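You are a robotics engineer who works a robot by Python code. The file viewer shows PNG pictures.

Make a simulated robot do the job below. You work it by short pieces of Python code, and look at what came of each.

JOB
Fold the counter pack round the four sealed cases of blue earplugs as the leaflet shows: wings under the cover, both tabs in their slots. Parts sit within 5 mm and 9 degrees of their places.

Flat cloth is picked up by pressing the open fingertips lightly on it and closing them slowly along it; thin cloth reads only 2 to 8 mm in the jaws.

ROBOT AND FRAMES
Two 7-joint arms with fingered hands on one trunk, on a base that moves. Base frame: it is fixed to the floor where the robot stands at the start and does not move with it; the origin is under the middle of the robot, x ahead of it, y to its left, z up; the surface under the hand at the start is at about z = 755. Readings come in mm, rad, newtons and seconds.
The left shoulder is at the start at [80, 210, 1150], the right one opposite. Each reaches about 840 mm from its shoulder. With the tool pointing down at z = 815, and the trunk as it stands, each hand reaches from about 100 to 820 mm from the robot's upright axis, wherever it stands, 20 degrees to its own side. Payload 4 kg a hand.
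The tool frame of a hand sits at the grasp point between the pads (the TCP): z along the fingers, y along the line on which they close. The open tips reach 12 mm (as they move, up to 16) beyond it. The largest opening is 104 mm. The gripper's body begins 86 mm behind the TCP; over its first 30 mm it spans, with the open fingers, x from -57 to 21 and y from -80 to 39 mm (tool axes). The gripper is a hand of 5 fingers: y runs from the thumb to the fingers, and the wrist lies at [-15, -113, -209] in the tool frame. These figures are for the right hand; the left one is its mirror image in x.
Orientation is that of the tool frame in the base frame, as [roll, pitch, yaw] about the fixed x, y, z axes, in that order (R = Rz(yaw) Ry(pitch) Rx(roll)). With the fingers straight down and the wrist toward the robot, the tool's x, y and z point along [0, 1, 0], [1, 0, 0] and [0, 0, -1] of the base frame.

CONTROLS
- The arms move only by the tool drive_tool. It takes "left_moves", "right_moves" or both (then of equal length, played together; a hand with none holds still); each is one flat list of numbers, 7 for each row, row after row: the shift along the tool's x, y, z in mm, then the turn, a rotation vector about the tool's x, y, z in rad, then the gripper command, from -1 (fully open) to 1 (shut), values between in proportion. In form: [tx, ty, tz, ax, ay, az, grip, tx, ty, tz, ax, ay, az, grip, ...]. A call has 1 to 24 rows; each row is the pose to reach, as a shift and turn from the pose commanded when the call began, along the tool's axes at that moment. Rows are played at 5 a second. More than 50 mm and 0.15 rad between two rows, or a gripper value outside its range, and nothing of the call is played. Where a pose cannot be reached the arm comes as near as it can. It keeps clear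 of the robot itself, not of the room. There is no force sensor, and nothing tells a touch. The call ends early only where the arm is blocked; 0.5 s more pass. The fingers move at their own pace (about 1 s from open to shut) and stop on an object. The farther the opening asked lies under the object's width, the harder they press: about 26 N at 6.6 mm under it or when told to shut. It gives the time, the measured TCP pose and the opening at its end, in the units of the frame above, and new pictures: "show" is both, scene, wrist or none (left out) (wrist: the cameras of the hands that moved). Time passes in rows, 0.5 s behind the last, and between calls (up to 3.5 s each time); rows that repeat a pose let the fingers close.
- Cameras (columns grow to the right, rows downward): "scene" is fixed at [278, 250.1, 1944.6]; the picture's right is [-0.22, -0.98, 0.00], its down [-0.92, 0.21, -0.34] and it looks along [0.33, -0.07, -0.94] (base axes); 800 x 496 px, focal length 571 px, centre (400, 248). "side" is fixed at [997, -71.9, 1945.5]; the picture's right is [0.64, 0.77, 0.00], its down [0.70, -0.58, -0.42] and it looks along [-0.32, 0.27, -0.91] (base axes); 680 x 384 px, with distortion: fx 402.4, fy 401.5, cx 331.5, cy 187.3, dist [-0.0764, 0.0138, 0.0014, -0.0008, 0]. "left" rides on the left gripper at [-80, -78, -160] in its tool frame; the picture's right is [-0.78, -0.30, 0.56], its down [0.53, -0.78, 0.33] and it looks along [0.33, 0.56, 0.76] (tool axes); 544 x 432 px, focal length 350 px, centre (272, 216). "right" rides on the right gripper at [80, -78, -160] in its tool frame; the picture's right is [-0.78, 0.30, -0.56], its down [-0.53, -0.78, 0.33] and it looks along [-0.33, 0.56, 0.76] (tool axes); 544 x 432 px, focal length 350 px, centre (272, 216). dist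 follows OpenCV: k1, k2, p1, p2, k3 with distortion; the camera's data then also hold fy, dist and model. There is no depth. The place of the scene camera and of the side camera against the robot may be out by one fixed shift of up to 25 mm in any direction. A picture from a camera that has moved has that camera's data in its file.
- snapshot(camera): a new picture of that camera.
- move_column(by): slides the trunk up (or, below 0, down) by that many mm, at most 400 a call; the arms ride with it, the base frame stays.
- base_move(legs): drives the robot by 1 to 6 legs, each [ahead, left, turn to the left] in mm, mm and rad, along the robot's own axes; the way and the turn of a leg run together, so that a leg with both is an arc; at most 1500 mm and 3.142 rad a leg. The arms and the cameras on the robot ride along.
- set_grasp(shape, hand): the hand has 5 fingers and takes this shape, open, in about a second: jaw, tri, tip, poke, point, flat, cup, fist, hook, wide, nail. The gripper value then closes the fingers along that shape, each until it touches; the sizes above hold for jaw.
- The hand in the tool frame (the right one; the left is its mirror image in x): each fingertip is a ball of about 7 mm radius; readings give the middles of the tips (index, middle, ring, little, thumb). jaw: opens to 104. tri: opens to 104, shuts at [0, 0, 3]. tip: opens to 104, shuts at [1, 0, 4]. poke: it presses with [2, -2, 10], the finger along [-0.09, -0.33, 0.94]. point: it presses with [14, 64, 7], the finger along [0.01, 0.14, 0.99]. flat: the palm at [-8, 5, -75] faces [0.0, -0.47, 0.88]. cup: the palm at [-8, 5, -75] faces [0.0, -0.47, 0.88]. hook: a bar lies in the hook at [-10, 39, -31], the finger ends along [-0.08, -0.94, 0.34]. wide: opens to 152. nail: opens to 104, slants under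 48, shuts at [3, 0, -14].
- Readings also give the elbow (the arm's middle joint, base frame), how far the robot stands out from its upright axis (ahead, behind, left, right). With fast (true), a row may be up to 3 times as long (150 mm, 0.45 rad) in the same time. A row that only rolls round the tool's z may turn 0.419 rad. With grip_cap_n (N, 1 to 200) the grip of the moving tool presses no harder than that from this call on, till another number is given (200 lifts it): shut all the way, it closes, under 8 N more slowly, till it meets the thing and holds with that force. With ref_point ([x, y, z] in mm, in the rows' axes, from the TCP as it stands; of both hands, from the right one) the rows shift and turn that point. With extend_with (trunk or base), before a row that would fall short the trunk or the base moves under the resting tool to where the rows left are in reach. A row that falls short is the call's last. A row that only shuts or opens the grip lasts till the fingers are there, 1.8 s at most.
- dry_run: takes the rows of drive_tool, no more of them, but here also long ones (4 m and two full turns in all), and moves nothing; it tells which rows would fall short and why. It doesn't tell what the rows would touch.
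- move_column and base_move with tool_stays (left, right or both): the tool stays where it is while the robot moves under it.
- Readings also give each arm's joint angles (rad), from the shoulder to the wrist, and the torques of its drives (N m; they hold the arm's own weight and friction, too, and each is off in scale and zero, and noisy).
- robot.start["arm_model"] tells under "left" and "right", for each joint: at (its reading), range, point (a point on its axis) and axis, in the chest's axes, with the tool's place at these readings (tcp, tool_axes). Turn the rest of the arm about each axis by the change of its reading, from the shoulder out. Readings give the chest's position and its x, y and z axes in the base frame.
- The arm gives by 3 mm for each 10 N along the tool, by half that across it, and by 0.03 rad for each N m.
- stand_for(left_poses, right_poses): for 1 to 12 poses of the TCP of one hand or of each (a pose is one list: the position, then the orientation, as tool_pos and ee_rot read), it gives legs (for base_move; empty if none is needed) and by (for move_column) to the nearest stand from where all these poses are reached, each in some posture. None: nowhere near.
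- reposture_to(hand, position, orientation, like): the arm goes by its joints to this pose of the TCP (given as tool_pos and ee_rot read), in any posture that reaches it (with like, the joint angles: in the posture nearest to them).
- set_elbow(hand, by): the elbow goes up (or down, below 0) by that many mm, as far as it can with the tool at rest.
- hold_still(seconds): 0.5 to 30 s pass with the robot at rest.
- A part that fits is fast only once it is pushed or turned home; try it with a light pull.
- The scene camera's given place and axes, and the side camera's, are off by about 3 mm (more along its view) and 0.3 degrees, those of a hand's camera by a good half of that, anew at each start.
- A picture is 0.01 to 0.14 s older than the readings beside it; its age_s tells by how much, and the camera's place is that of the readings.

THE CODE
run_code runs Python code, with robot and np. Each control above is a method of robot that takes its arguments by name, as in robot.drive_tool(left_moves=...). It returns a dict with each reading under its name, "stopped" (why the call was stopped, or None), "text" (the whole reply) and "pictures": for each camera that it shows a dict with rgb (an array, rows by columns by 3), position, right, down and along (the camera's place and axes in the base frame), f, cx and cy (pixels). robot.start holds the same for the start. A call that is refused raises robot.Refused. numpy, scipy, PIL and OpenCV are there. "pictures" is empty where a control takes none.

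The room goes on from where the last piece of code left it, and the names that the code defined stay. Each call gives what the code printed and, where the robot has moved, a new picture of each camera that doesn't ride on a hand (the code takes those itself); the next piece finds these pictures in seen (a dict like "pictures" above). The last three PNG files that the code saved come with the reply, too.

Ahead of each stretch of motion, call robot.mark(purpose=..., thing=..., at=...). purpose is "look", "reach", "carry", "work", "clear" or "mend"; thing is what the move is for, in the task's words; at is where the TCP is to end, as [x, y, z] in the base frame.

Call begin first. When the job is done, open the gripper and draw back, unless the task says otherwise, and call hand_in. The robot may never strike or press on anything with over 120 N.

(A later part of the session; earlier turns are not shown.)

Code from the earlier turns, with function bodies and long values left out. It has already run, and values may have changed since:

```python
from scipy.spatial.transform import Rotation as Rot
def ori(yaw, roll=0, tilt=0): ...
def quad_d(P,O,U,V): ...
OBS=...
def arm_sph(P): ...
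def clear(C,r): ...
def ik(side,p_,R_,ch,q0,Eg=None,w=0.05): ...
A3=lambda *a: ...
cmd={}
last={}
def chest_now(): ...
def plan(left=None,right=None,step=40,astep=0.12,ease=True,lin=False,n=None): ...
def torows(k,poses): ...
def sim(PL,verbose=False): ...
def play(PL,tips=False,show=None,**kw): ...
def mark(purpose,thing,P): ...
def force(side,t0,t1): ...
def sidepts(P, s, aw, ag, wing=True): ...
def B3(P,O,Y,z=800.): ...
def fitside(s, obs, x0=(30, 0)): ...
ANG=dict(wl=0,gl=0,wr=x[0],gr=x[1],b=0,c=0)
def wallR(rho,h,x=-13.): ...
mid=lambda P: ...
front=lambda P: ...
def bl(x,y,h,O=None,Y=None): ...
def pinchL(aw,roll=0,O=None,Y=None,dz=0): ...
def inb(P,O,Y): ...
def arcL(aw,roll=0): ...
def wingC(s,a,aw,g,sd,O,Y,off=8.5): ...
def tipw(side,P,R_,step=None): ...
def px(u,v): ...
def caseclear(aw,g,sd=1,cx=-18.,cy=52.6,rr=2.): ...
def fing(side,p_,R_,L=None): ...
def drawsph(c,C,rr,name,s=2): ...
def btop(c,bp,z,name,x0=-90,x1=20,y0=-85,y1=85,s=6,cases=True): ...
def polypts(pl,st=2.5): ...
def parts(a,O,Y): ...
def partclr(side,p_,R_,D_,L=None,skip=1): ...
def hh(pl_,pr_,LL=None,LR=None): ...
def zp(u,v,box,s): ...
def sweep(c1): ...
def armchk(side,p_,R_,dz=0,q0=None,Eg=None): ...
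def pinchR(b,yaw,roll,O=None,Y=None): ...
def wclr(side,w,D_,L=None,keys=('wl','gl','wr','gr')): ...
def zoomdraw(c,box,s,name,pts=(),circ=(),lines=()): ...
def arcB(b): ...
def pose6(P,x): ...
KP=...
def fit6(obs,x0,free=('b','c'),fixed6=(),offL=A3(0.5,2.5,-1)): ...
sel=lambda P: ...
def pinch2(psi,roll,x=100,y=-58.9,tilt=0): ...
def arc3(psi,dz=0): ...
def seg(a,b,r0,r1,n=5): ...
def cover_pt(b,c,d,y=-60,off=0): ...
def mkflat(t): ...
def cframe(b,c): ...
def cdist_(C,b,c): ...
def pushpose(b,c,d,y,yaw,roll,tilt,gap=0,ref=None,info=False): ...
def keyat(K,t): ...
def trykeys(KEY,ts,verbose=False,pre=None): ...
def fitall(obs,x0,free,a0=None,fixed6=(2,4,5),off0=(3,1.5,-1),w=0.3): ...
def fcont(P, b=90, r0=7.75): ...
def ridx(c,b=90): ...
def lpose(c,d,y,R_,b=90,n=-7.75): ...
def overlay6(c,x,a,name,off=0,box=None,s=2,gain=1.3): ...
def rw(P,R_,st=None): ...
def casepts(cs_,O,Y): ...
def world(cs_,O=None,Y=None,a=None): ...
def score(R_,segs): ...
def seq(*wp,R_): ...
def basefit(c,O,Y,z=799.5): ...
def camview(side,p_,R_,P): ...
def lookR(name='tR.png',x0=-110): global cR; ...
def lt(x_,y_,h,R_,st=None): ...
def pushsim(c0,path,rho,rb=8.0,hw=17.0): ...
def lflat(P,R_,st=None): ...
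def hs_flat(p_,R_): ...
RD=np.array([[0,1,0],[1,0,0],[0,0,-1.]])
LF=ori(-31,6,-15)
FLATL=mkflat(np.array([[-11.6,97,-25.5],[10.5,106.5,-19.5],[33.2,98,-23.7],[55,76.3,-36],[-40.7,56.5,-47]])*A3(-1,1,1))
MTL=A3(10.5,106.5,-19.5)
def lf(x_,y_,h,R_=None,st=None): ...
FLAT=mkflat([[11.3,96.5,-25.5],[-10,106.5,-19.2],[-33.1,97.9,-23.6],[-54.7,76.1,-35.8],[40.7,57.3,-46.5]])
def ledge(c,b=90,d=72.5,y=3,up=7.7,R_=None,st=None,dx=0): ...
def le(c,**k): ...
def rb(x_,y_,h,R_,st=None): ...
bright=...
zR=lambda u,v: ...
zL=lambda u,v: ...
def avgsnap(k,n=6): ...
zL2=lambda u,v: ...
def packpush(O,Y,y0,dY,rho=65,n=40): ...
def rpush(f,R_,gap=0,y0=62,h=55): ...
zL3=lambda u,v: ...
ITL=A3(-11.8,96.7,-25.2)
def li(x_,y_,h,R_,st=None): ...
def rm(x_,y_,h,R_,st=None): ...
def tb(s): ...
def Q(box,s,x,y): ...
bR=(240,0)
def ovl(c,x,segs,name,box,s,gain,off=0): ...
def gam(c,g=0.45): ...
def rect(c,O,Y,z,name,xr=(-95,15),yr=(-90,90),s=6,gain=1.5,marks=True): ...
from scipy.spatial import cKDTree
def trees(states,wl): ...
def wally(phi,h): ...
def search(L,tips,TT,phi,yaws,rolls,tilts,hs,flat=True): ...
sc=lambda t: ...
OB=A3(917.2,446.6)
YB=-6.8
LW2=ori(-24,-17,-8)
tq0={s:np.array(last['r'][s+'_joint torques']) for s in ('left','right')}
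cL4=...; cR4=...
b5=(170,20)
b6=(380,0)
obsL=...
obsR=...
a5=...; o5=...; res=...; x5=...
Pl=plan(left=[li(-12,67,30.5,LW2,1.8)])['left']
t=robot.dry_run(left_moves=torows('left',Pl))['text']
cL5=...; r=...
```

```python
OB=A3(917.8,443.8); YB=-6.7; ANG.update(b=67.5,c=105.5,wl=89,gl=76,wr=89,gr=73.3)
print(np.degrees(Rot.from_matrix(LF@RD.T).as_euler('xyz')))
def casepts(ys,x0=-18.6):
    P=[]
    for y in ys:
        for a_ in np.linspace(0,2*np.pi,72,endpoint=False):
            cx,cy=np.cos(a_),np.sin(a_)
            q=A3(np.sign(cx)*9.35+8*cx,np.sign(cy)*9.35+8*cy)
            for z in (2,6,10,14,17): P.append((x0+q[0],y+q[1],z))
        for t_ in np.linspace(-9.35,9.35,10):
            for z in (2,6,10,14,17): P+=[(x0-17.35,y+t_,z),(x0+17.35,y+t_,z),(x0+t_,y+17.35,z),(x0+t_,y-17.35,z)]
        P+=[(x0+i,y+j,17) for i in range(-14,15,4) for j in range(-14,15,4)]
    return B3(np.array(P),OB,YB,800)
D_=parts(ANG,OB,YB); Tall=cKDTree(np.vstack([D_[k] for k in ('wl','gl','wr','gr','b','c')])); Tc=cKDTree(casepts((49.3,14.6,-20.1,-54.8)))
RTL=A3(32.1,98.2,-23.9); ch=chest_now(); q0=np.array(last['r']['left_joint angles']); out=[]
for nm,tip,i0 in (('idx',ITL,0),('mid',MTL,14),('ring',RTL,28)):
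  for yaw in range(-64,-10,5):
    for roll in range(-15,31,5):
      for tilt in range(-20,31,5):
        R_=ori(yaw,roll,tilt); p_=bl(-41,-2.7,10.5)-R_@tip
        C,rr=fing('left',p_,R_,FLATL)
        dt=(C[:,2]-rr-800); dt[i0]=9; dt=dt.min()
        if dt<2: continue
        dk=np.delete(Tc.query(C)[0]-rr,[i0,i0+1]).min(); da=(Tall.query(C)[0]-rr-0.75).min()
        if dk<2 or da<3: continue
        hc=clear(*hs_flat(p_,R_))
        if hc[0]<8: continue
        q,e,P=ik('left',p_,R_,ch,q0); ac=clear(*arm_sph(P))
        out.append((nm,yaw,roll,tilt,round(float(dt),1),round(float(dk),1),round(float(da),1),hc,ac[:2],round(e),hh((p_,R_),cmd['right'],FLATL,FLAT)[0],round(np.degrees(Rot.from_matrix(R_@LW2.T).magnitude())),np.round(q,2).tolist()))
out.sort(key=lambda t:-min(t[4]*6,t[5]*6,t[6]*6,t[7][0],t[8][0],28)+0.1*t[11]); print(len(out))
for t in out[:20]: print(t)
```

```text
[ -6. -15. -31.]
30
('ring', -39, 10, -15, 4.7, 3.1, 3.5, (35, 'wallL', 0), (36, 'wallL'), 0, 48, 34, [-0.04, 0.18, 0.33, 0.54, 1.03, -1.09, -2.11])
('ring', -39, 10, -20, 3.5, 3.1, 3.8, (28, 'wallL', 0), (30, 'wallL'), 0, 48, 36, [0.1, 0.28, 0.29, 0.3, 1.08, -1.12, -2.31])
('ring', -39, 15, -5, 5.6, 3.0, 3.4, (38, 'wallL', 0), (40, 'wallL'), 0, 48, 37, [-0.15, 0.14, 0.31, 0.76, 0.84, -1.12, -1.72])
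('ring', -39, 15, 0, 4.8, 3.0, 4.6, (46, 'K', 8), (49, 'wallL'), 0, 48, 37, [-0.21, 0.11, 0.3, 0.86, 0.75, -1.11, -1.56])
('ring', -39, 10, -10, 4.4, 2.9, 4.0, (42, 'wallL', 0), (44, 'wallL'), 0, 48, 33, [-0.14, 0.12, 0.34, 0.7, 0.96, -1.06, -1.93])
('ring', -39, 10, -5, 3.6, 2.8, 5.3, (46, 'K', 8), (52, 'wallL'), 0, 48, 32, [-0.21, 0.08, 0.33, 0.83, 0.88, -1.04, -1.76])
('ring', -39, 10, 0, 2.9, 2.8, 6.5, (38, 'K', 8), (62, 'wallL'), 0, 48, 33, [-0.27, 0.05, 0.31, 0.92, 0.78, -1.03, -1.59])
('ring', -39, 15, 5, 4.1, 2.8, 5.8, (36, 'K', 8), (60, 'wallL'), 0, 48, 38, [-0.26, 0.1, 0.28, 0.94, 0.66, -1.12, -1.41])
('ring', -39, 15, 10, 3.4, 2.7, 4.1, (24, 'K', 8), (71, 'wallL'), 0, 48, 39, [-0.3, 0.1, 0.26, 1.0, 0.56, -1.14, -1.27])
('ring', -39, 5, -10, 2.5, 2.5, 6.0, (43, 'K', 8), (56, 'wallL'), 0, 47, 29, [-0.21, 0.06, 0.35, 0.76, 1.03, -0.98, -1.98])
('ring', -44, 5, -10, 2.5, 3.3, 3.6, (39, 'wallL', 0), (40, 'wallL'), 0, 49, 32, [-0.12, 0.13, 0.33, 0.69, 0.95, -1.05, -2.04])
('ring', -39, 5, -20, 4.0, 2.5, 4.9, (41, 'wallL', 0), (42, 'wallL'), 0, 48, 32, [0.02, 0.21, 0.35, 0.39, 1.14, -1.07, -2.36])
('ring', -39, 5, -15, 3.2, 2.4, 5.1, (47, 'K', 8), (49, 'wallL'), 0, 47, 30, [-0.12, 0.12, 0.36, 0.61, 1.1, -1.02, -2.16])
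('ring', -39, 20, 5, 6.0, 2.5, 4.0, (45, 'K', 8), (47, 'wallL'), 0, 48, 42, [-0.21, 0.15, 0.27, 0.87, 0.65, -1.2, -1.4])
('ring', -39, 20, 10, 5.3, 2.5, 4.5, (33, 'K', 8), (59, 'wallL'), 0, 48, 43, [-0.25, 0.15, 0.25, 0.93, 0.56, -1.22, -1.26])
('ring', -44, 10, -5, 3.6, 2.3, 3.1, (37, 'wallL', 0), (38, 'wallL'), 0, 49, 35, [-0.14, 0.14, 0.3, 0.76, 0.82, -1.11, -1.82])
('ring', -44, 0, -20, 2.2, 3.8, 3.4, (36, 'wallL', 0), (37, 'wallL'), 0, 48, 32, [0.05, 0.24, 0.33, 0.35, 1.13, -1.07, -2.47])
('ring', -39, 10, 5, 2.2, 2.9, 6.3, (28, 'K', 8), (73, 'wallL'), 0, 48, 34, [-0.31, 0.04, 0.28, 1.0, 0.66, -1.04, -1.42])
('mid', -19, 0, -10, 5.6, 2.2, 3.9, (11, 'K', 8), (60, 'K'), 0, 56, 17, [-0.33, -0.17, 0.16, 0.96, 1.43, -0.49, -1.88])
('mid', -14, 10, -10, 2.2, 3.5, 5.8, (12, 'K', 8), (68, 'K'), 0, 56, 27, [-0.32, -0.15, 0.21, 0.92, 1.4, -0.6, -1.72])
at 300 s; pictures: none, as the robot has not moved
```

```python
LN=ori(-38,9,-10)
def lr(x_,y_,h,R_,st=None): return (bl(x_,y_,h)-R_@RTL,R_,-1.0)+((st,) if st else ())
def lm(x_,y_,h,R_,st=None): return (bl(x_,y_,h)-R_@MTL,R_,-1.0)+((st,) if st else ())
wp=[li(-13,82,30,LW2,5),li(-22,90,30,LW2,12),li(-58,90,28,ori(-27,-14,-8),22),lm(-72,72,26,ori(-33,-6,-9),24),lm(-75,20,22,ori(-38,4,-10),26),lr(-62,-1,16,LN,18),lr(-52,-2.7,12,LN,7)]
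Pl=plan(left=wp)['left']; D_=parts(ANG,OB,YB); D_['cases']=casepts((49.3,14.6,-20.1,-54.8))
def chk(Pl,D_):
    for w in Pl:
        C,rr=fing('left',*w[:2],FLATL)
        print(np.round(np.r_[inb(C[14],OB,YB),C[14,2]-800]),partclr('left',w[0],w[1],D_,FLATL,0),clear(*hs_flat(*w[:2])),hh(w,cmd['right'],FLATL,FLAT)[0])
chk(Pl,D_); chk([lr(-41,-2.7,10.5,LN),lr(-41,2,10.5,LN)],D_)
sim({'left':Pl}); print(robot.dry_run(left_moves=torows('left',Pl))['text'][:30])
```

```text
[ 4. 92. 32.] {'wl': (-7, 2), 'gl': (-6, 2), 'b': (12, 14), 'c': (10, 10), 'cases': (8, 0)} (35, 'K', 8) 128
[ 4. 95. 32.] {'wl': (-6, 0), 'gl': (-4, 2), 'c': (12, 10), 'cases': (9, 0)} (39, 'K', 8) 132
[  3. 100.  32.] {'wl': (-1, 0), 'gl': (0, 2), 'c': (15, 10), 'cases': (12, 0)} (43, 'K', 8) 136
[ -2. 107.  33.] {'wl': (6, 0), 'gl': (7, 1)} (48, 'wallL', 0) 145
[-21. 111.  31.] {'wl': (11, 0), 'gl': (11, 0)} (36, 'wallL', 0) 156
[-45. 106.  29.] {} (18, 'wallL', 0) 162
[-67.  82.  27.] {} (7, 'wallL', 0) 149
[-75.  51.  24.] {} (5, 'wallL', 0) 128
[-75.  21.  22.] {'gl': (12, 28)} (11, 'wallL', 0) 104
[-73.  -1.  19.] {'base': (12, 14)} (25, 'wallL', 0) 84
[-70. -19.  17.] {'base': (9, 28)} (39, 'wallL', 0) 67
[-65. -25.  17.] {'base': (9, 28)} (44, 'wallL', 0) 60
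[-60. -26.  15.] {'gl': (13, 42), 'base': (7, 28), 'cases': (13, 28)} (46, 'wallL', 0) 56
[-56. -26.  12.] {'gl': (11, 43), 'base': (5, 28), 'cases': (10, 28)} (46, 'wallL', 0) 53
[-45. -26.  11.] {'gl': (6, 44), 'gr': (8, 0), 'base': (3, 28), 'cases': (-1, 28)} (47, 'K', 8) 47
[-45. -21.  11.] {'gl': (2, 44), 'gr': (12, 0), 'base': (3, 28), 'cases': (-2, 28)} (43, 'wallL', 0) 52
sim left 14 rows arm (7, 'wallL', 13, 7) hand (5, 'wallL', 0, 7) err 0.0 elbow [ 500.5  460.9 1148. ] [-0.22, 0.06, 0.42, 0.77, 0.99, -1.05, -1.93]
every row is in reach
left fin
at 300 s; pictures: scene, side
```

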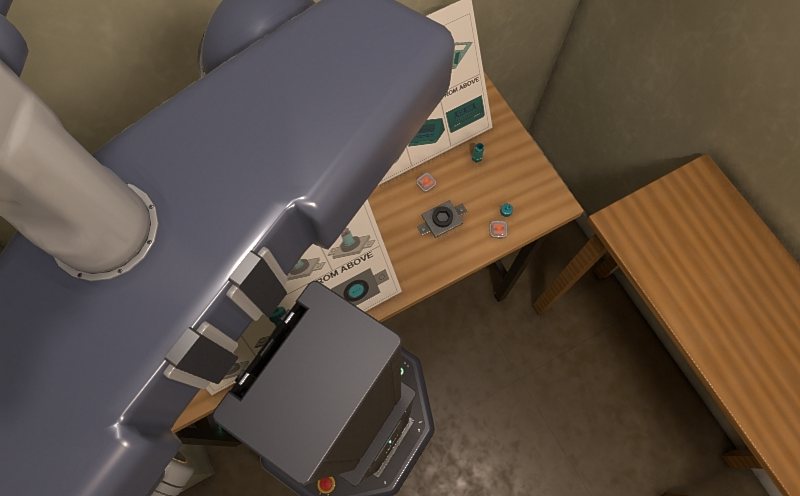

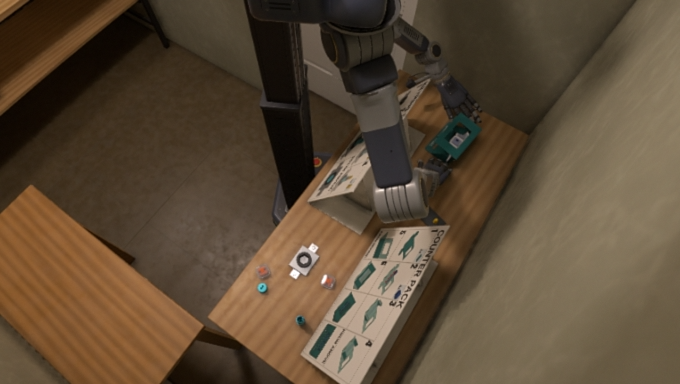

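```python
def both(p_,R_):
    C,rr=hs_flat(p_,R_); return [round((quad_d(C,*OBS[k])-rr).min()) for k in ('K','wallL')]
for P in ((-43,104,29),(-66,80,27),(-73,50,24),(-72,18,21),(-68,-14,18)):
    o_=[]
    for yaw in range(-44,-14,3):
        for roll in range(-18,11,3):
            R_=ori(yaw,roll,-10); o_.append((min(both(*lm(*P,R_)[:2])),yaw,roll,both(*lm(*P,R_)[:2])))
    o_.sort(reverse=True); print(P,o_[:8])
```

```text
(-43, 104, 29) [(52, -23, -18, [52, 52]), (48, -17, -9, [48, 50]), (47, -20, -12, [53, 47]), (46, -20, -15, [46, 56]), (43, -23, -15, [59, 43]), (41, -17, -6, [55, 41]), (41, -17, -12, [41, 60]), (40, -20, -18, [40, 65])]
(-66, 80, 27) [(56, -26, -18, [56, 60]), (55, -23, -12, [58, 55]), (53, -20, -9, [53, 59]), (52, -17, -3, [56, 52]), (52, -23, -15, [52, 64]), (51, -26, -15, [62, 51]), (50, -17, -6, [50, 62]), (49, -20, -6, [60, 49])]
(-73, 50, 24) [(60, -32, -18, [60, 64]), (59, -29, -12, [61, 59]), (58, -26, -9, [58, 63]), (57, -20, 0, [57, 60]), (57, -23, -3, [60, 57]), (56, -29, -15, [56, 68]), (55, -23, -6, [55, 66]), (55, -32, -15, [65, 55])]
(-72, 18, 21) [(61, -38, -15, [61, 63]), (59, -32, -6, [59, 62]), (59, -35, -9, [62, 59]), (59, -41, -18, [64, 59]), (58, -26, 3, [58, 59]), (57, -35, -12, [57, 67]), (56, -23, 6, [56, 61]), (56, -29, 0, [60, 56])]
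(-68, -14, 18) [(58, -44, -9, [60, 58]), (57, -41, -6, [57, 61]), (56, -38, 0, [58, 56]), (56, -44, -12, [56, 66]), (55, -35, 3, [55, 59]), (54, -38, -3, [54, 64]), (54, -41, -3, [61, 54]), (53, -32, 9, [57, 53])]
at 300 s; pictures: none, as the robot has not moved
```

```python
wp=[li(-13,82,30,LW2,5),li(-22,89,30,ori(-23,-16,-8),12),lm(-43,103,29,ori(-21,-14,-9),22),lm(-67,80,27,ori(-22,-10,-10),24),lm(-74,50,24,ori(-25,-5,-10),28),lm(-73,18,21,ori(-30,0,-10),28),lr(-62,1,16,ori(-36,7,-10),20),lr(-53,-2.7,12.5,LN,7)]
Pl=plan(left=wp)['left']; chk(Pl,D_); sim({'left':Pl})
t=robot.dry_run(left_moves=torows('left',Pl))['text']; print(t[:30])
if t.startswith('every') and min(clear(*hs_flat(*w[:2]))[0] for w in Pl)>30:
    r=robot.hold_still(seconds=2.0); last['r']=r
    mark('reach','cases of blue earplugs',Pl[-1][0])
    r=play({'left':Pl})
    print(tb('left'),tb('right'))
    cL6=avgsnap('left'); cR6=avgsnap('right')
    bright(gam(cL6,0.6),'L6.png',(60,20,380,260),3.6,1.2); bright(gam(cR6,0.6),'R6.png',(270,0,490,170),5,1.2)
```

```text
[ 4. 93. 32.] {'wl': (-6, 2), 'gl': (-6, 2), 'b': (13, 14), 'c': (10, 10), 'cases': (8, 0)} (36, 'K', 8) 129
[ 4. 97. 32.] {'wl': (-4, 0), 'gl': (-2, 2), 'c': (13, 10), 'cases': (10, 0)} (40, 'K', 8) 133
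[  3. 101.  32.] {'wl': (0, 0), 'gl': (2, 2), 'cases': (13, 0)} (44, 'K', 8) 137
[ -9. 109.  32.] {'wl': (8, 0), 'gl': (8, 0)} (47, 'wallL', 0) 147
[-33. 107.  30.] {'wl': (10, 0), 'gl': (10, 0)} (49, 'wallL', 0) 153
[-57.  94.  28.] {} (51, 'wallL', 0) 151
[-71.  66.  26.] {} (55, 'wallL', 0) 133
[-74.  32.  22.] {} (53, 'wallL', 0) 108
[-71.   2.  19.] {'base': (12, 14)} (53, 'wallL', 0) 84
[-66. -21.  16.] {'base': (9, 14)} (54, 'wallL', 0) 63
[-61. -25.  15.] {'gl': (14, 42), 'base': (8, 28), 'cases': (14, 28)} (49, 'wallL', 0) 57
[-57. -26.  13.] {'gl': (12, 42), 'base': (5, 28), 'cases': (11, 28)} (46, 'wallL', 0) 54
sim left 12 rows arm (48, 'wallL', 13, 11) hand (36, 'K', 8, 0) err 0.0 elbow [ 499.5  460.3 1148. ] [-0.24, 0.06, 0.44, 0.77, 0.99, -1.05, -1.93]
every row is in reach
left fin
["left joints allow a turn about the tool's z of: [1.047, -0.698]"]
t 304.4 chest [ 529.3  246.6 1448.4] hd 28.2
left [767.7 477.1 776. ] dev [-1.7  0.2 -1.1] [-0.3 -0.   0.1] gap 96.1 elbow [ 496.7  464.3 1148.6] clr (48, 'wallL', 13) (45, 'wallL', 0) q [-0.25, 0.05, 0.45, 0.77, 0.99, -1.05, -1.94]
[[-80.8, -37.8, 17.7], [-59.4, -24.6, 11.8], [-54.7, -2.3, 11.5], [-61.3, 30.6, 15.9], [-130.8, -36.7, 38.0]] [[-37.2, -97.9, 11.9], [-17.2, -83.2, 8.8], [6.2, -85.9, 15.2], [30.4, -101.7, 31.1], [-59.2, -140.8, 33.1]]
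at 304 s; pictures: scene, side, L6.png, R6.png
```

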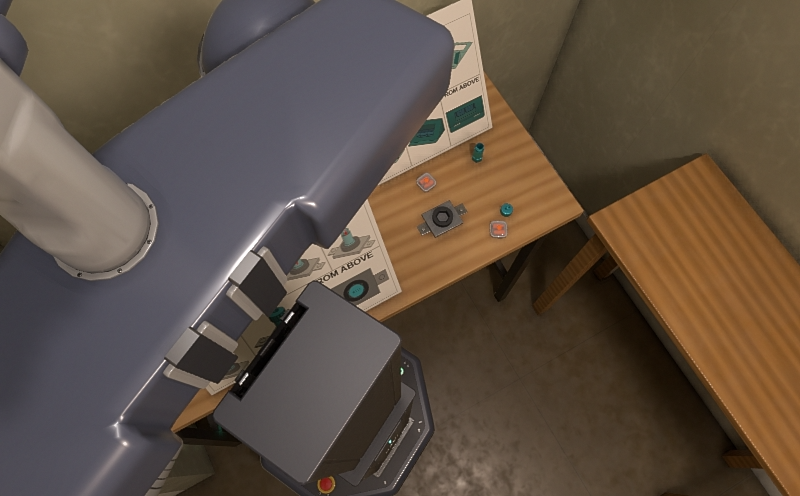

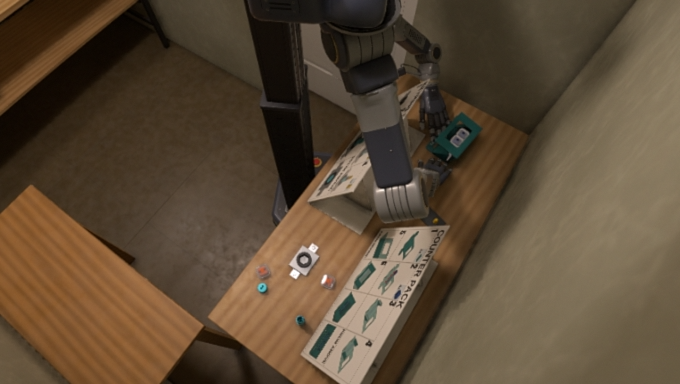

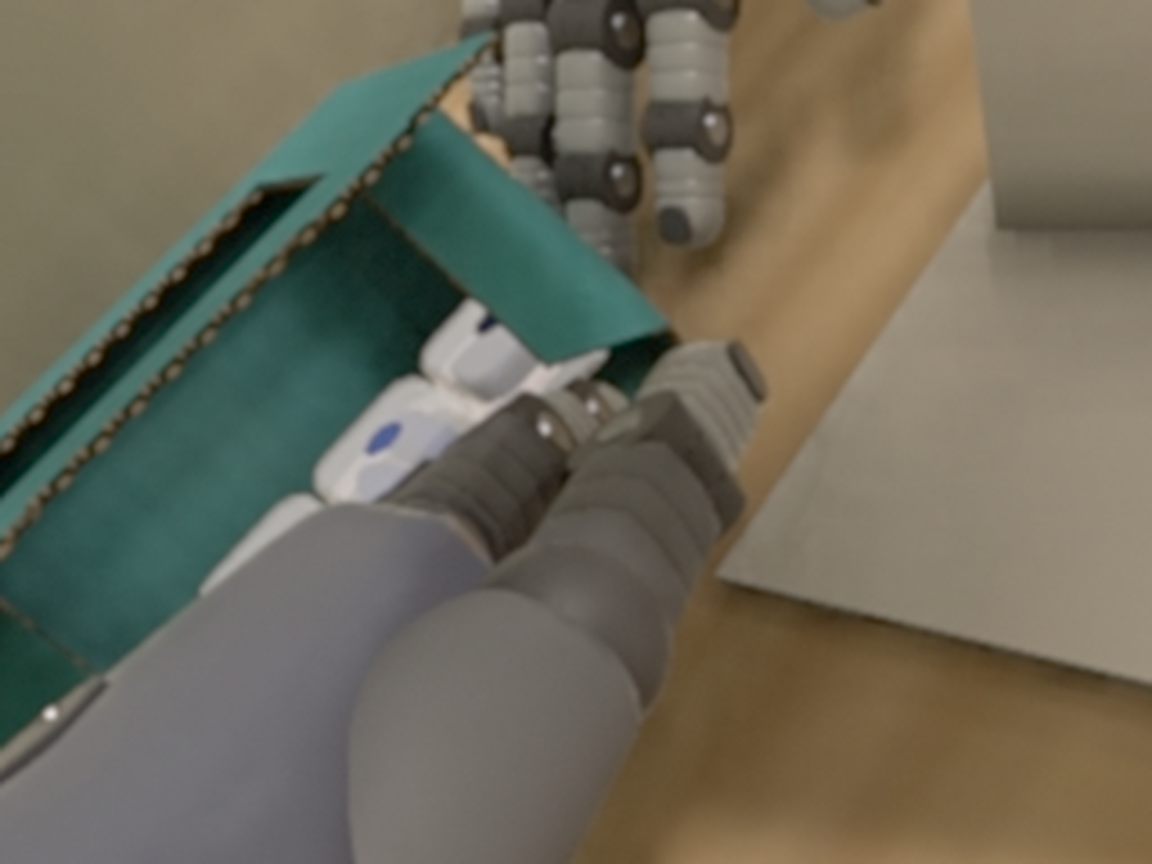

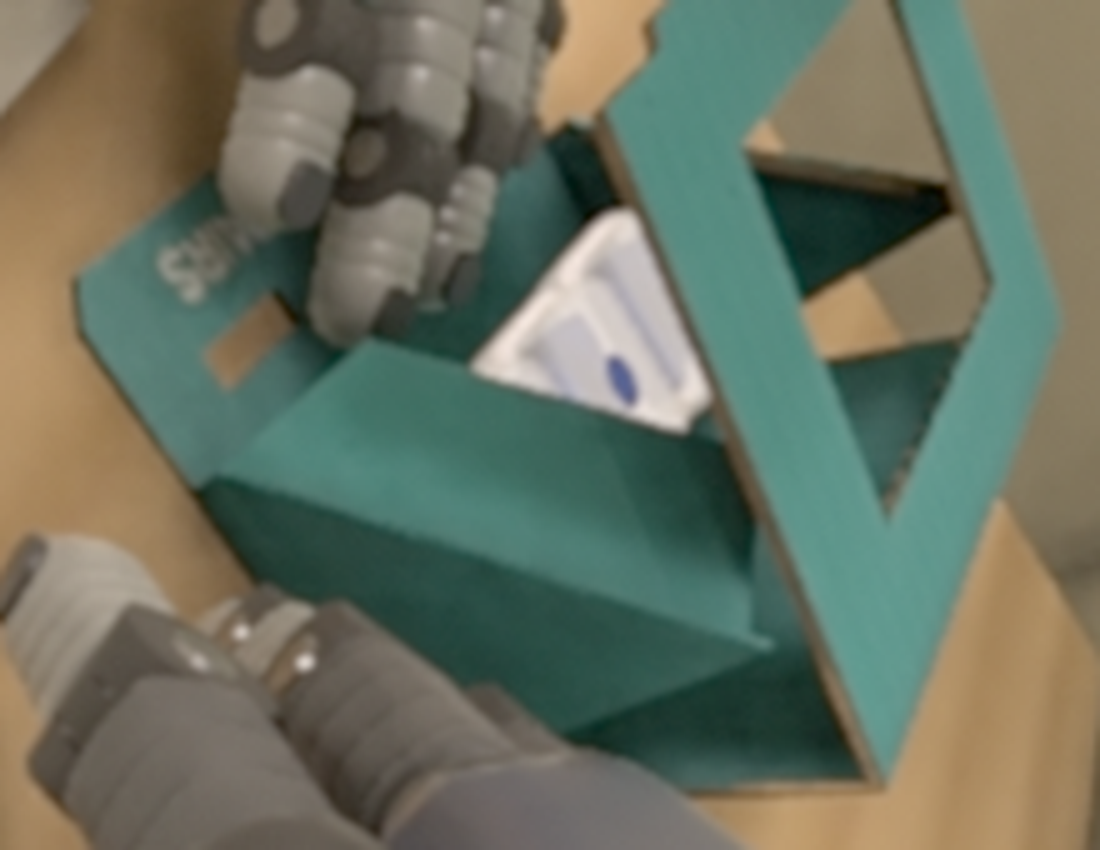

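```python
b7=(270,0); b8=(60,20)
obsR=[('R',cR6,k,Q(b7,5,*v)) for k,v in dict(tR=(884,783),tL=(1062,321),cR=(603,112),wnR=(888,523),wnL=(993,281),wfR=(742,148),bFR1=(75,283),bFR2=(80,332),rtop=(774,644),rnear=(368,338),sRfr=(204,356),sRbr=(226,390),sRbl=(298,323),sRfl=(275,293),ltop=(955,200)).items()]
obsL=[('L',cL6,k,Q(b8,3.6,*v)) for k,v in dict(cR=(495,35),tR=(338,90),wfR=(325,176),rnear=(552,364),rtip=(365,197),lnear=(100,675)).items()]
x6,a6,o6,res=fitall(obsL+obsR,[OB[0],OB[1],800,YB,0,0],['b','c','wl','wr','gr'],a0=dict(ANG),off0=(2,3,-0.3),w=0.5); print(x6,a6,o6,res)
overlay6(gam(cL6,0.6),x6,a6,'L6o.png',o6,(60,20,380,260),3.6,1.2); overlay6(gam(cR6,0.6),x6,a6,'R6o.png',0,(270,0,490,170),5,1.2)
rect(cL5,A3(917.8,443.6)+o5[:2],-6.7,810+o5[2],'rc5.png',gain=1.2)
```

```text
[918.4 445.5 800.   -7.6   0.    0. ] {'wl': 54.9, 'gl': 76, 'wr': 87.0, 'gr': 70.9, 'b': 67.5, 'c': 104.6} [ 5.4  2.  -2.7] [ 0.1  1.5  3.7  1.   7.8 26.4  1.6  1.3  2.3  2.   0.6  1.2  0.9  1.1  1.   0.5  0.8  1.1  0.5  0.7  6.1]
at 304 s; pictures: L6o.png, R6o.png, rc5.png
```

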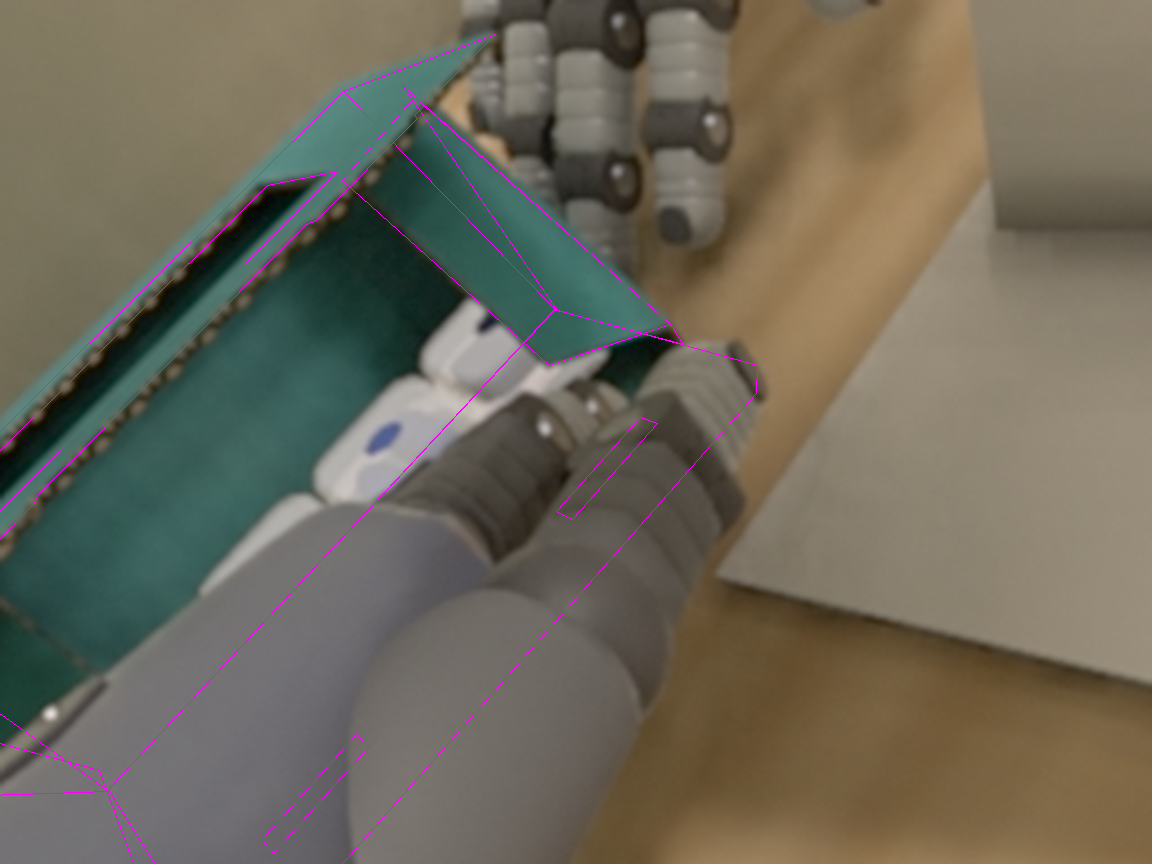

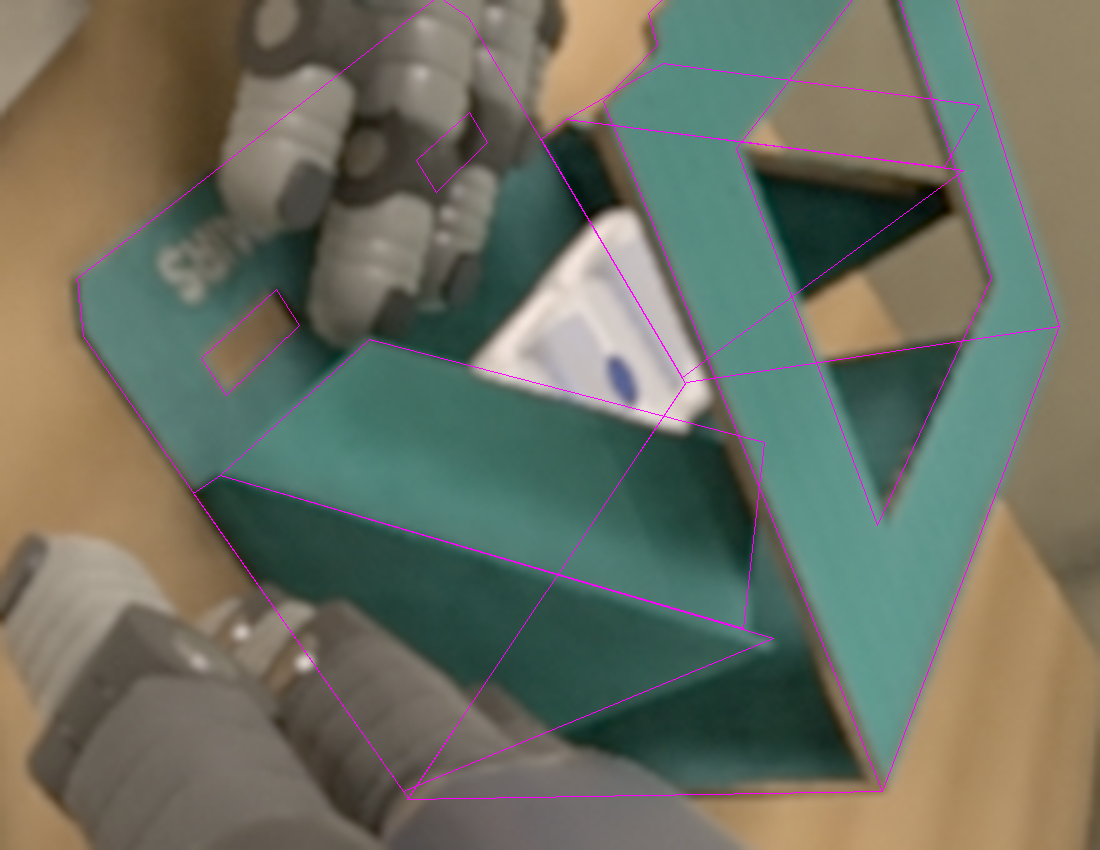

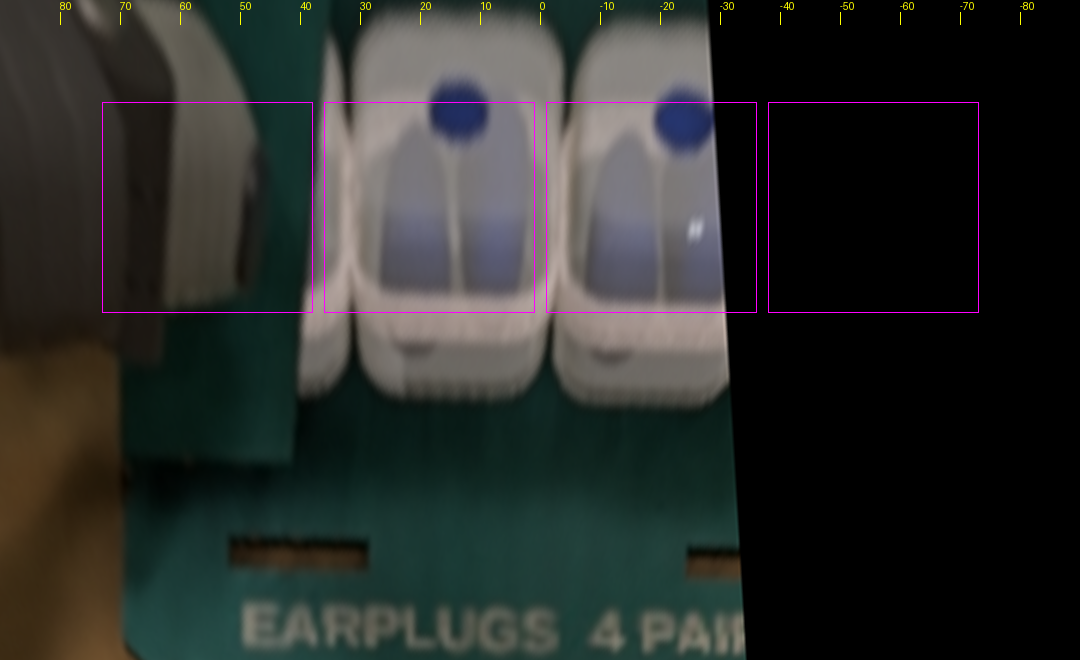

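```python
obsL2=[o_ for o_ in obsL if o_[2] in ('cR','tR','rnear')]; obsR2=[o_ for o_ in obsR if o_[2]!='ltop']
x6,a6,o6,res=fitall(obsL2+obsR2,[OB[0],OB[1],800,YB,0,0],['b','c','wr','gr'],a0=dict(ANG),off0=(2.5,2.5,-0.3),w=0.7); print(x6,a6,o6,res)
segs=[]
for w,col in ((78,(255,0,0)),(88,(255,255,0)),(98,(255,0,255))):
    segs.append((sidepts(np.array([[-1.3,75,0],[-1.3,133,0]]),1,w,0,False),col,str(w)))
    segs.append((sidepts(np.array([[-53.8,80,0],[-1.3,133,0]]),1,w,0,False),col,''))
    segs.append((np.array([KP['lnear'](dict(a6,wl=w)),KP['ltip'](dict(a6,wl=w))]),col,''))
ovl(gam(cR6,0.6),x6,segs,'zR.png',(380,0,490,90),10,1.2); ovl(gam(cL6,0.6),x6,segs,'zL.png',(0,110,200,280),5.5,1.2,o6)
rect(cR6,x6[:2],x6[3],816.5,'rc6.png',gain=1.0)
```

```text
[918.1 446.2 800.   -7.2   0.    0. ] {'wl': 89, 'gl': 76, 'wr': 85.9, 'gr': 71.0, 'b': 67.1, 'c': 105.1} [ 2.3  3.  -1.3] [0.6 0.6 0.6 1.5 0.9 1.4 2.  1.2 1.5 1.  1.2 0.6 0.8 0.5 0.9 0.3 1.1]
at 304 s; pictures: zR.png, zL.png, rc6.png
```

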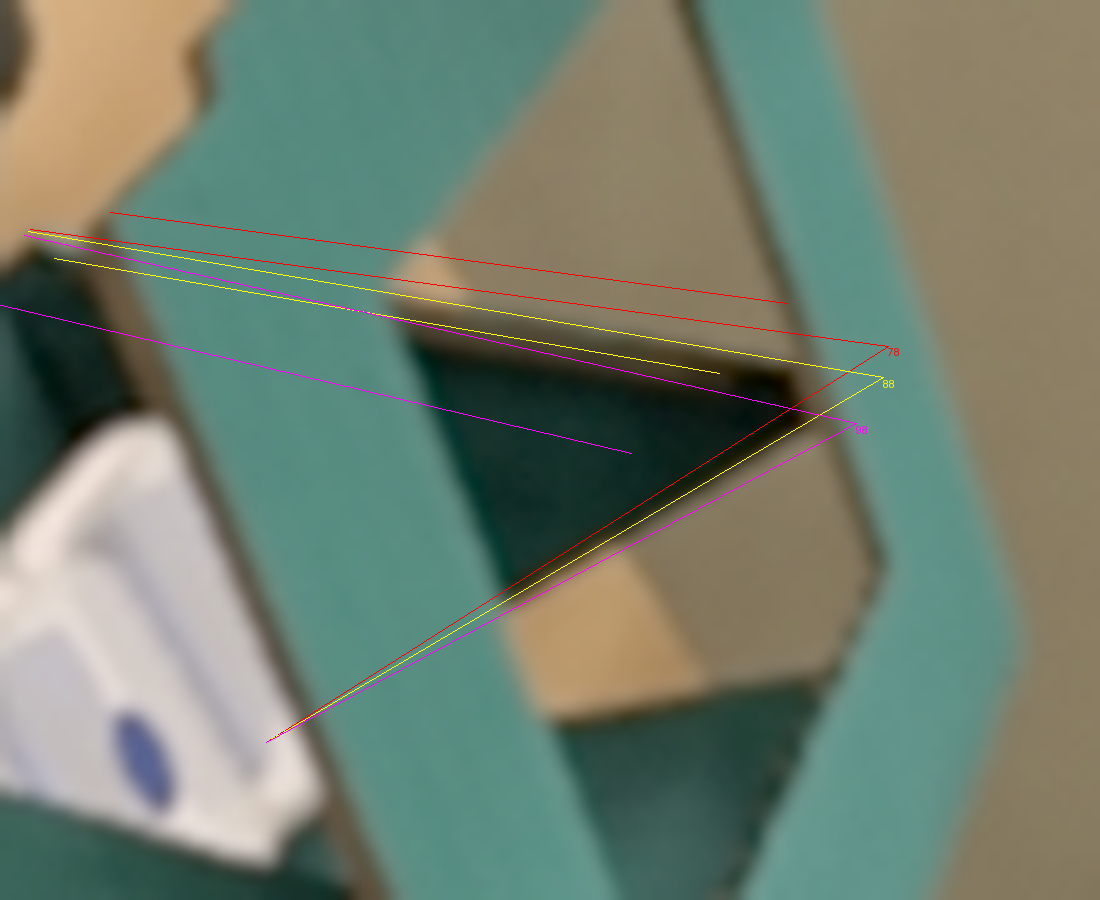

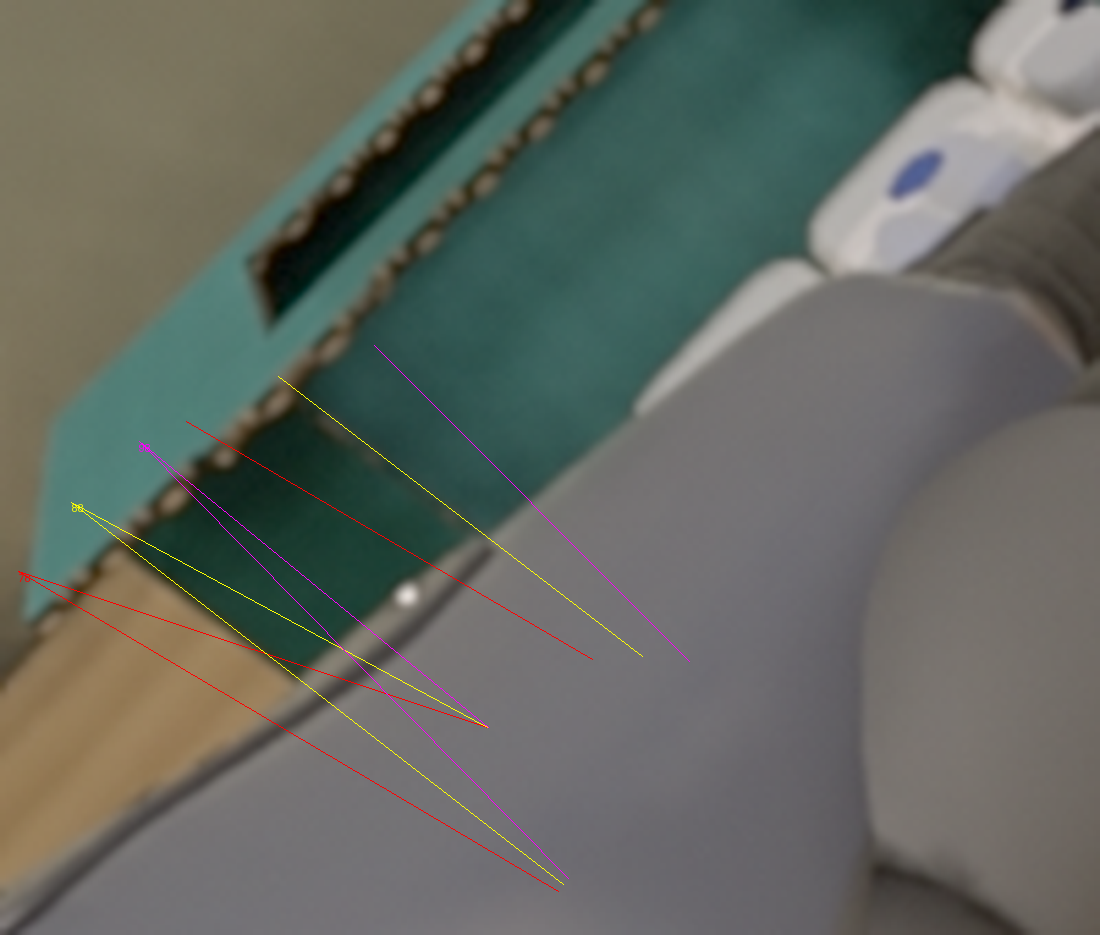

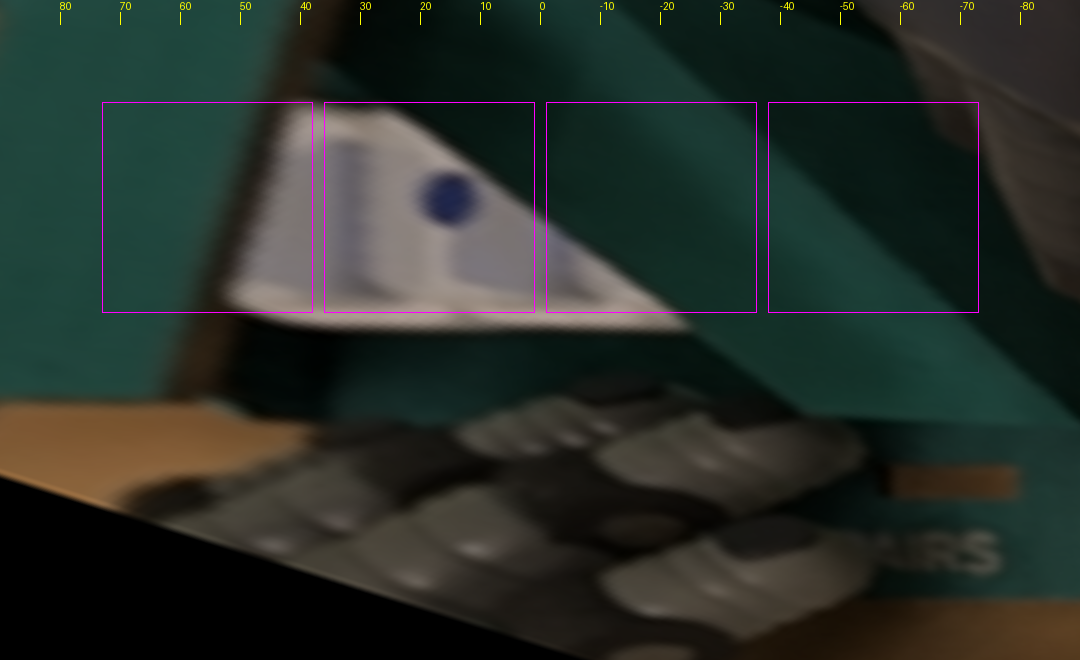

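```python
OB=A3(918.1,446.2); YB=-7.2; ANG.update(b=67.1,c=105,wl=88,gl=74,wr=86,gr=71)
print(tb('left')[2])
Pl=[lr(*p,LN) for p in ((-50,-3.6,12),(-46,-2.8,11.3),(-42.5,-2.5,11),(-40.3,-2.3,11),(-39.8,-1.2,11),(-39.8,0.6,11),(-39.8,2.2,11),(-39.8,3.0,11))]
D_=parts(ANG,OB,YB); D_['cases']=casepts((49.8,15,-19.8,-54.6)); chk(Pl[3::2],D_)
t=robot.dry_run(left_moves=torows('left',Pl))['text']; print(t[:30])
if t.startswith('every'):
    mark('mend','cases of blue earplugs',Pl[-1][0])
    r=play({'left':Pl})
    print(tb('left'))
    cL7=avgsnap('left'); cR7=avgsnap('right')
    overlay6(gam(cL7,0.6),x6,a6,'L7o.png',o6,(0,20,320,280),3.6,1.2); overlay6(gam(cR7,0.6),x6,a6,'R7o.png',0,(270,0,490,170),5,1.2)
    rect(cL7,x6[:2]+o6[:2],x6[3],816.5+o6[2],'rc7.png',gain=1.2)
```

```text
[-54.6, -5.2, 11.5]
[-44. -25.  11.] {'gl': (5, 44), 'gr': (8, 0), 'base': (4, 28), 'cases': (-1, 28)} (45, 'wallL', 0) 50
[-44. -23.  11.] {'gl': (3, 44), 'gr': (10, 0), 'base': (4, 28), 'cases': (-3, 28)} (42, 'wallL', 0) 52
[-44. -20.  11.] {'gl': (1, 44), 'gr': (12, 0), 'base': (4, 28), 'cases': (-3, 28)} (39, 'wallL', 0) 55
every row is in reach
left fin
["left joints allow a turn about the tool's z of: [0.873, -0.698]"]
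t 306.5 chest [ 529.3  246.6 1448.4] hd 28.2
left [783.8 483.3 774.9] dev [ 0.3 -0.5 -0.7] [-0.2 -0.1  0.1] gap 96.1 elbow [ 516.6  468.  1149.4] clr (42, 'wallL', 13) (40, 'wallL', 0) q [-0.22, 0.11, 0.46, 0.71, 0.95, -1.06, -1.95]
[[-65.3, -32.8, 16.6], [-44.0, -19.5, 10.8], [-39.4, 2.9, 10.5], [-46.4, 35.7, 14.9], [-115.3, -32.2, 36.8]]
at 306 s; pictures: scene, side, L7o.png, R7o.png, rc7.png
```

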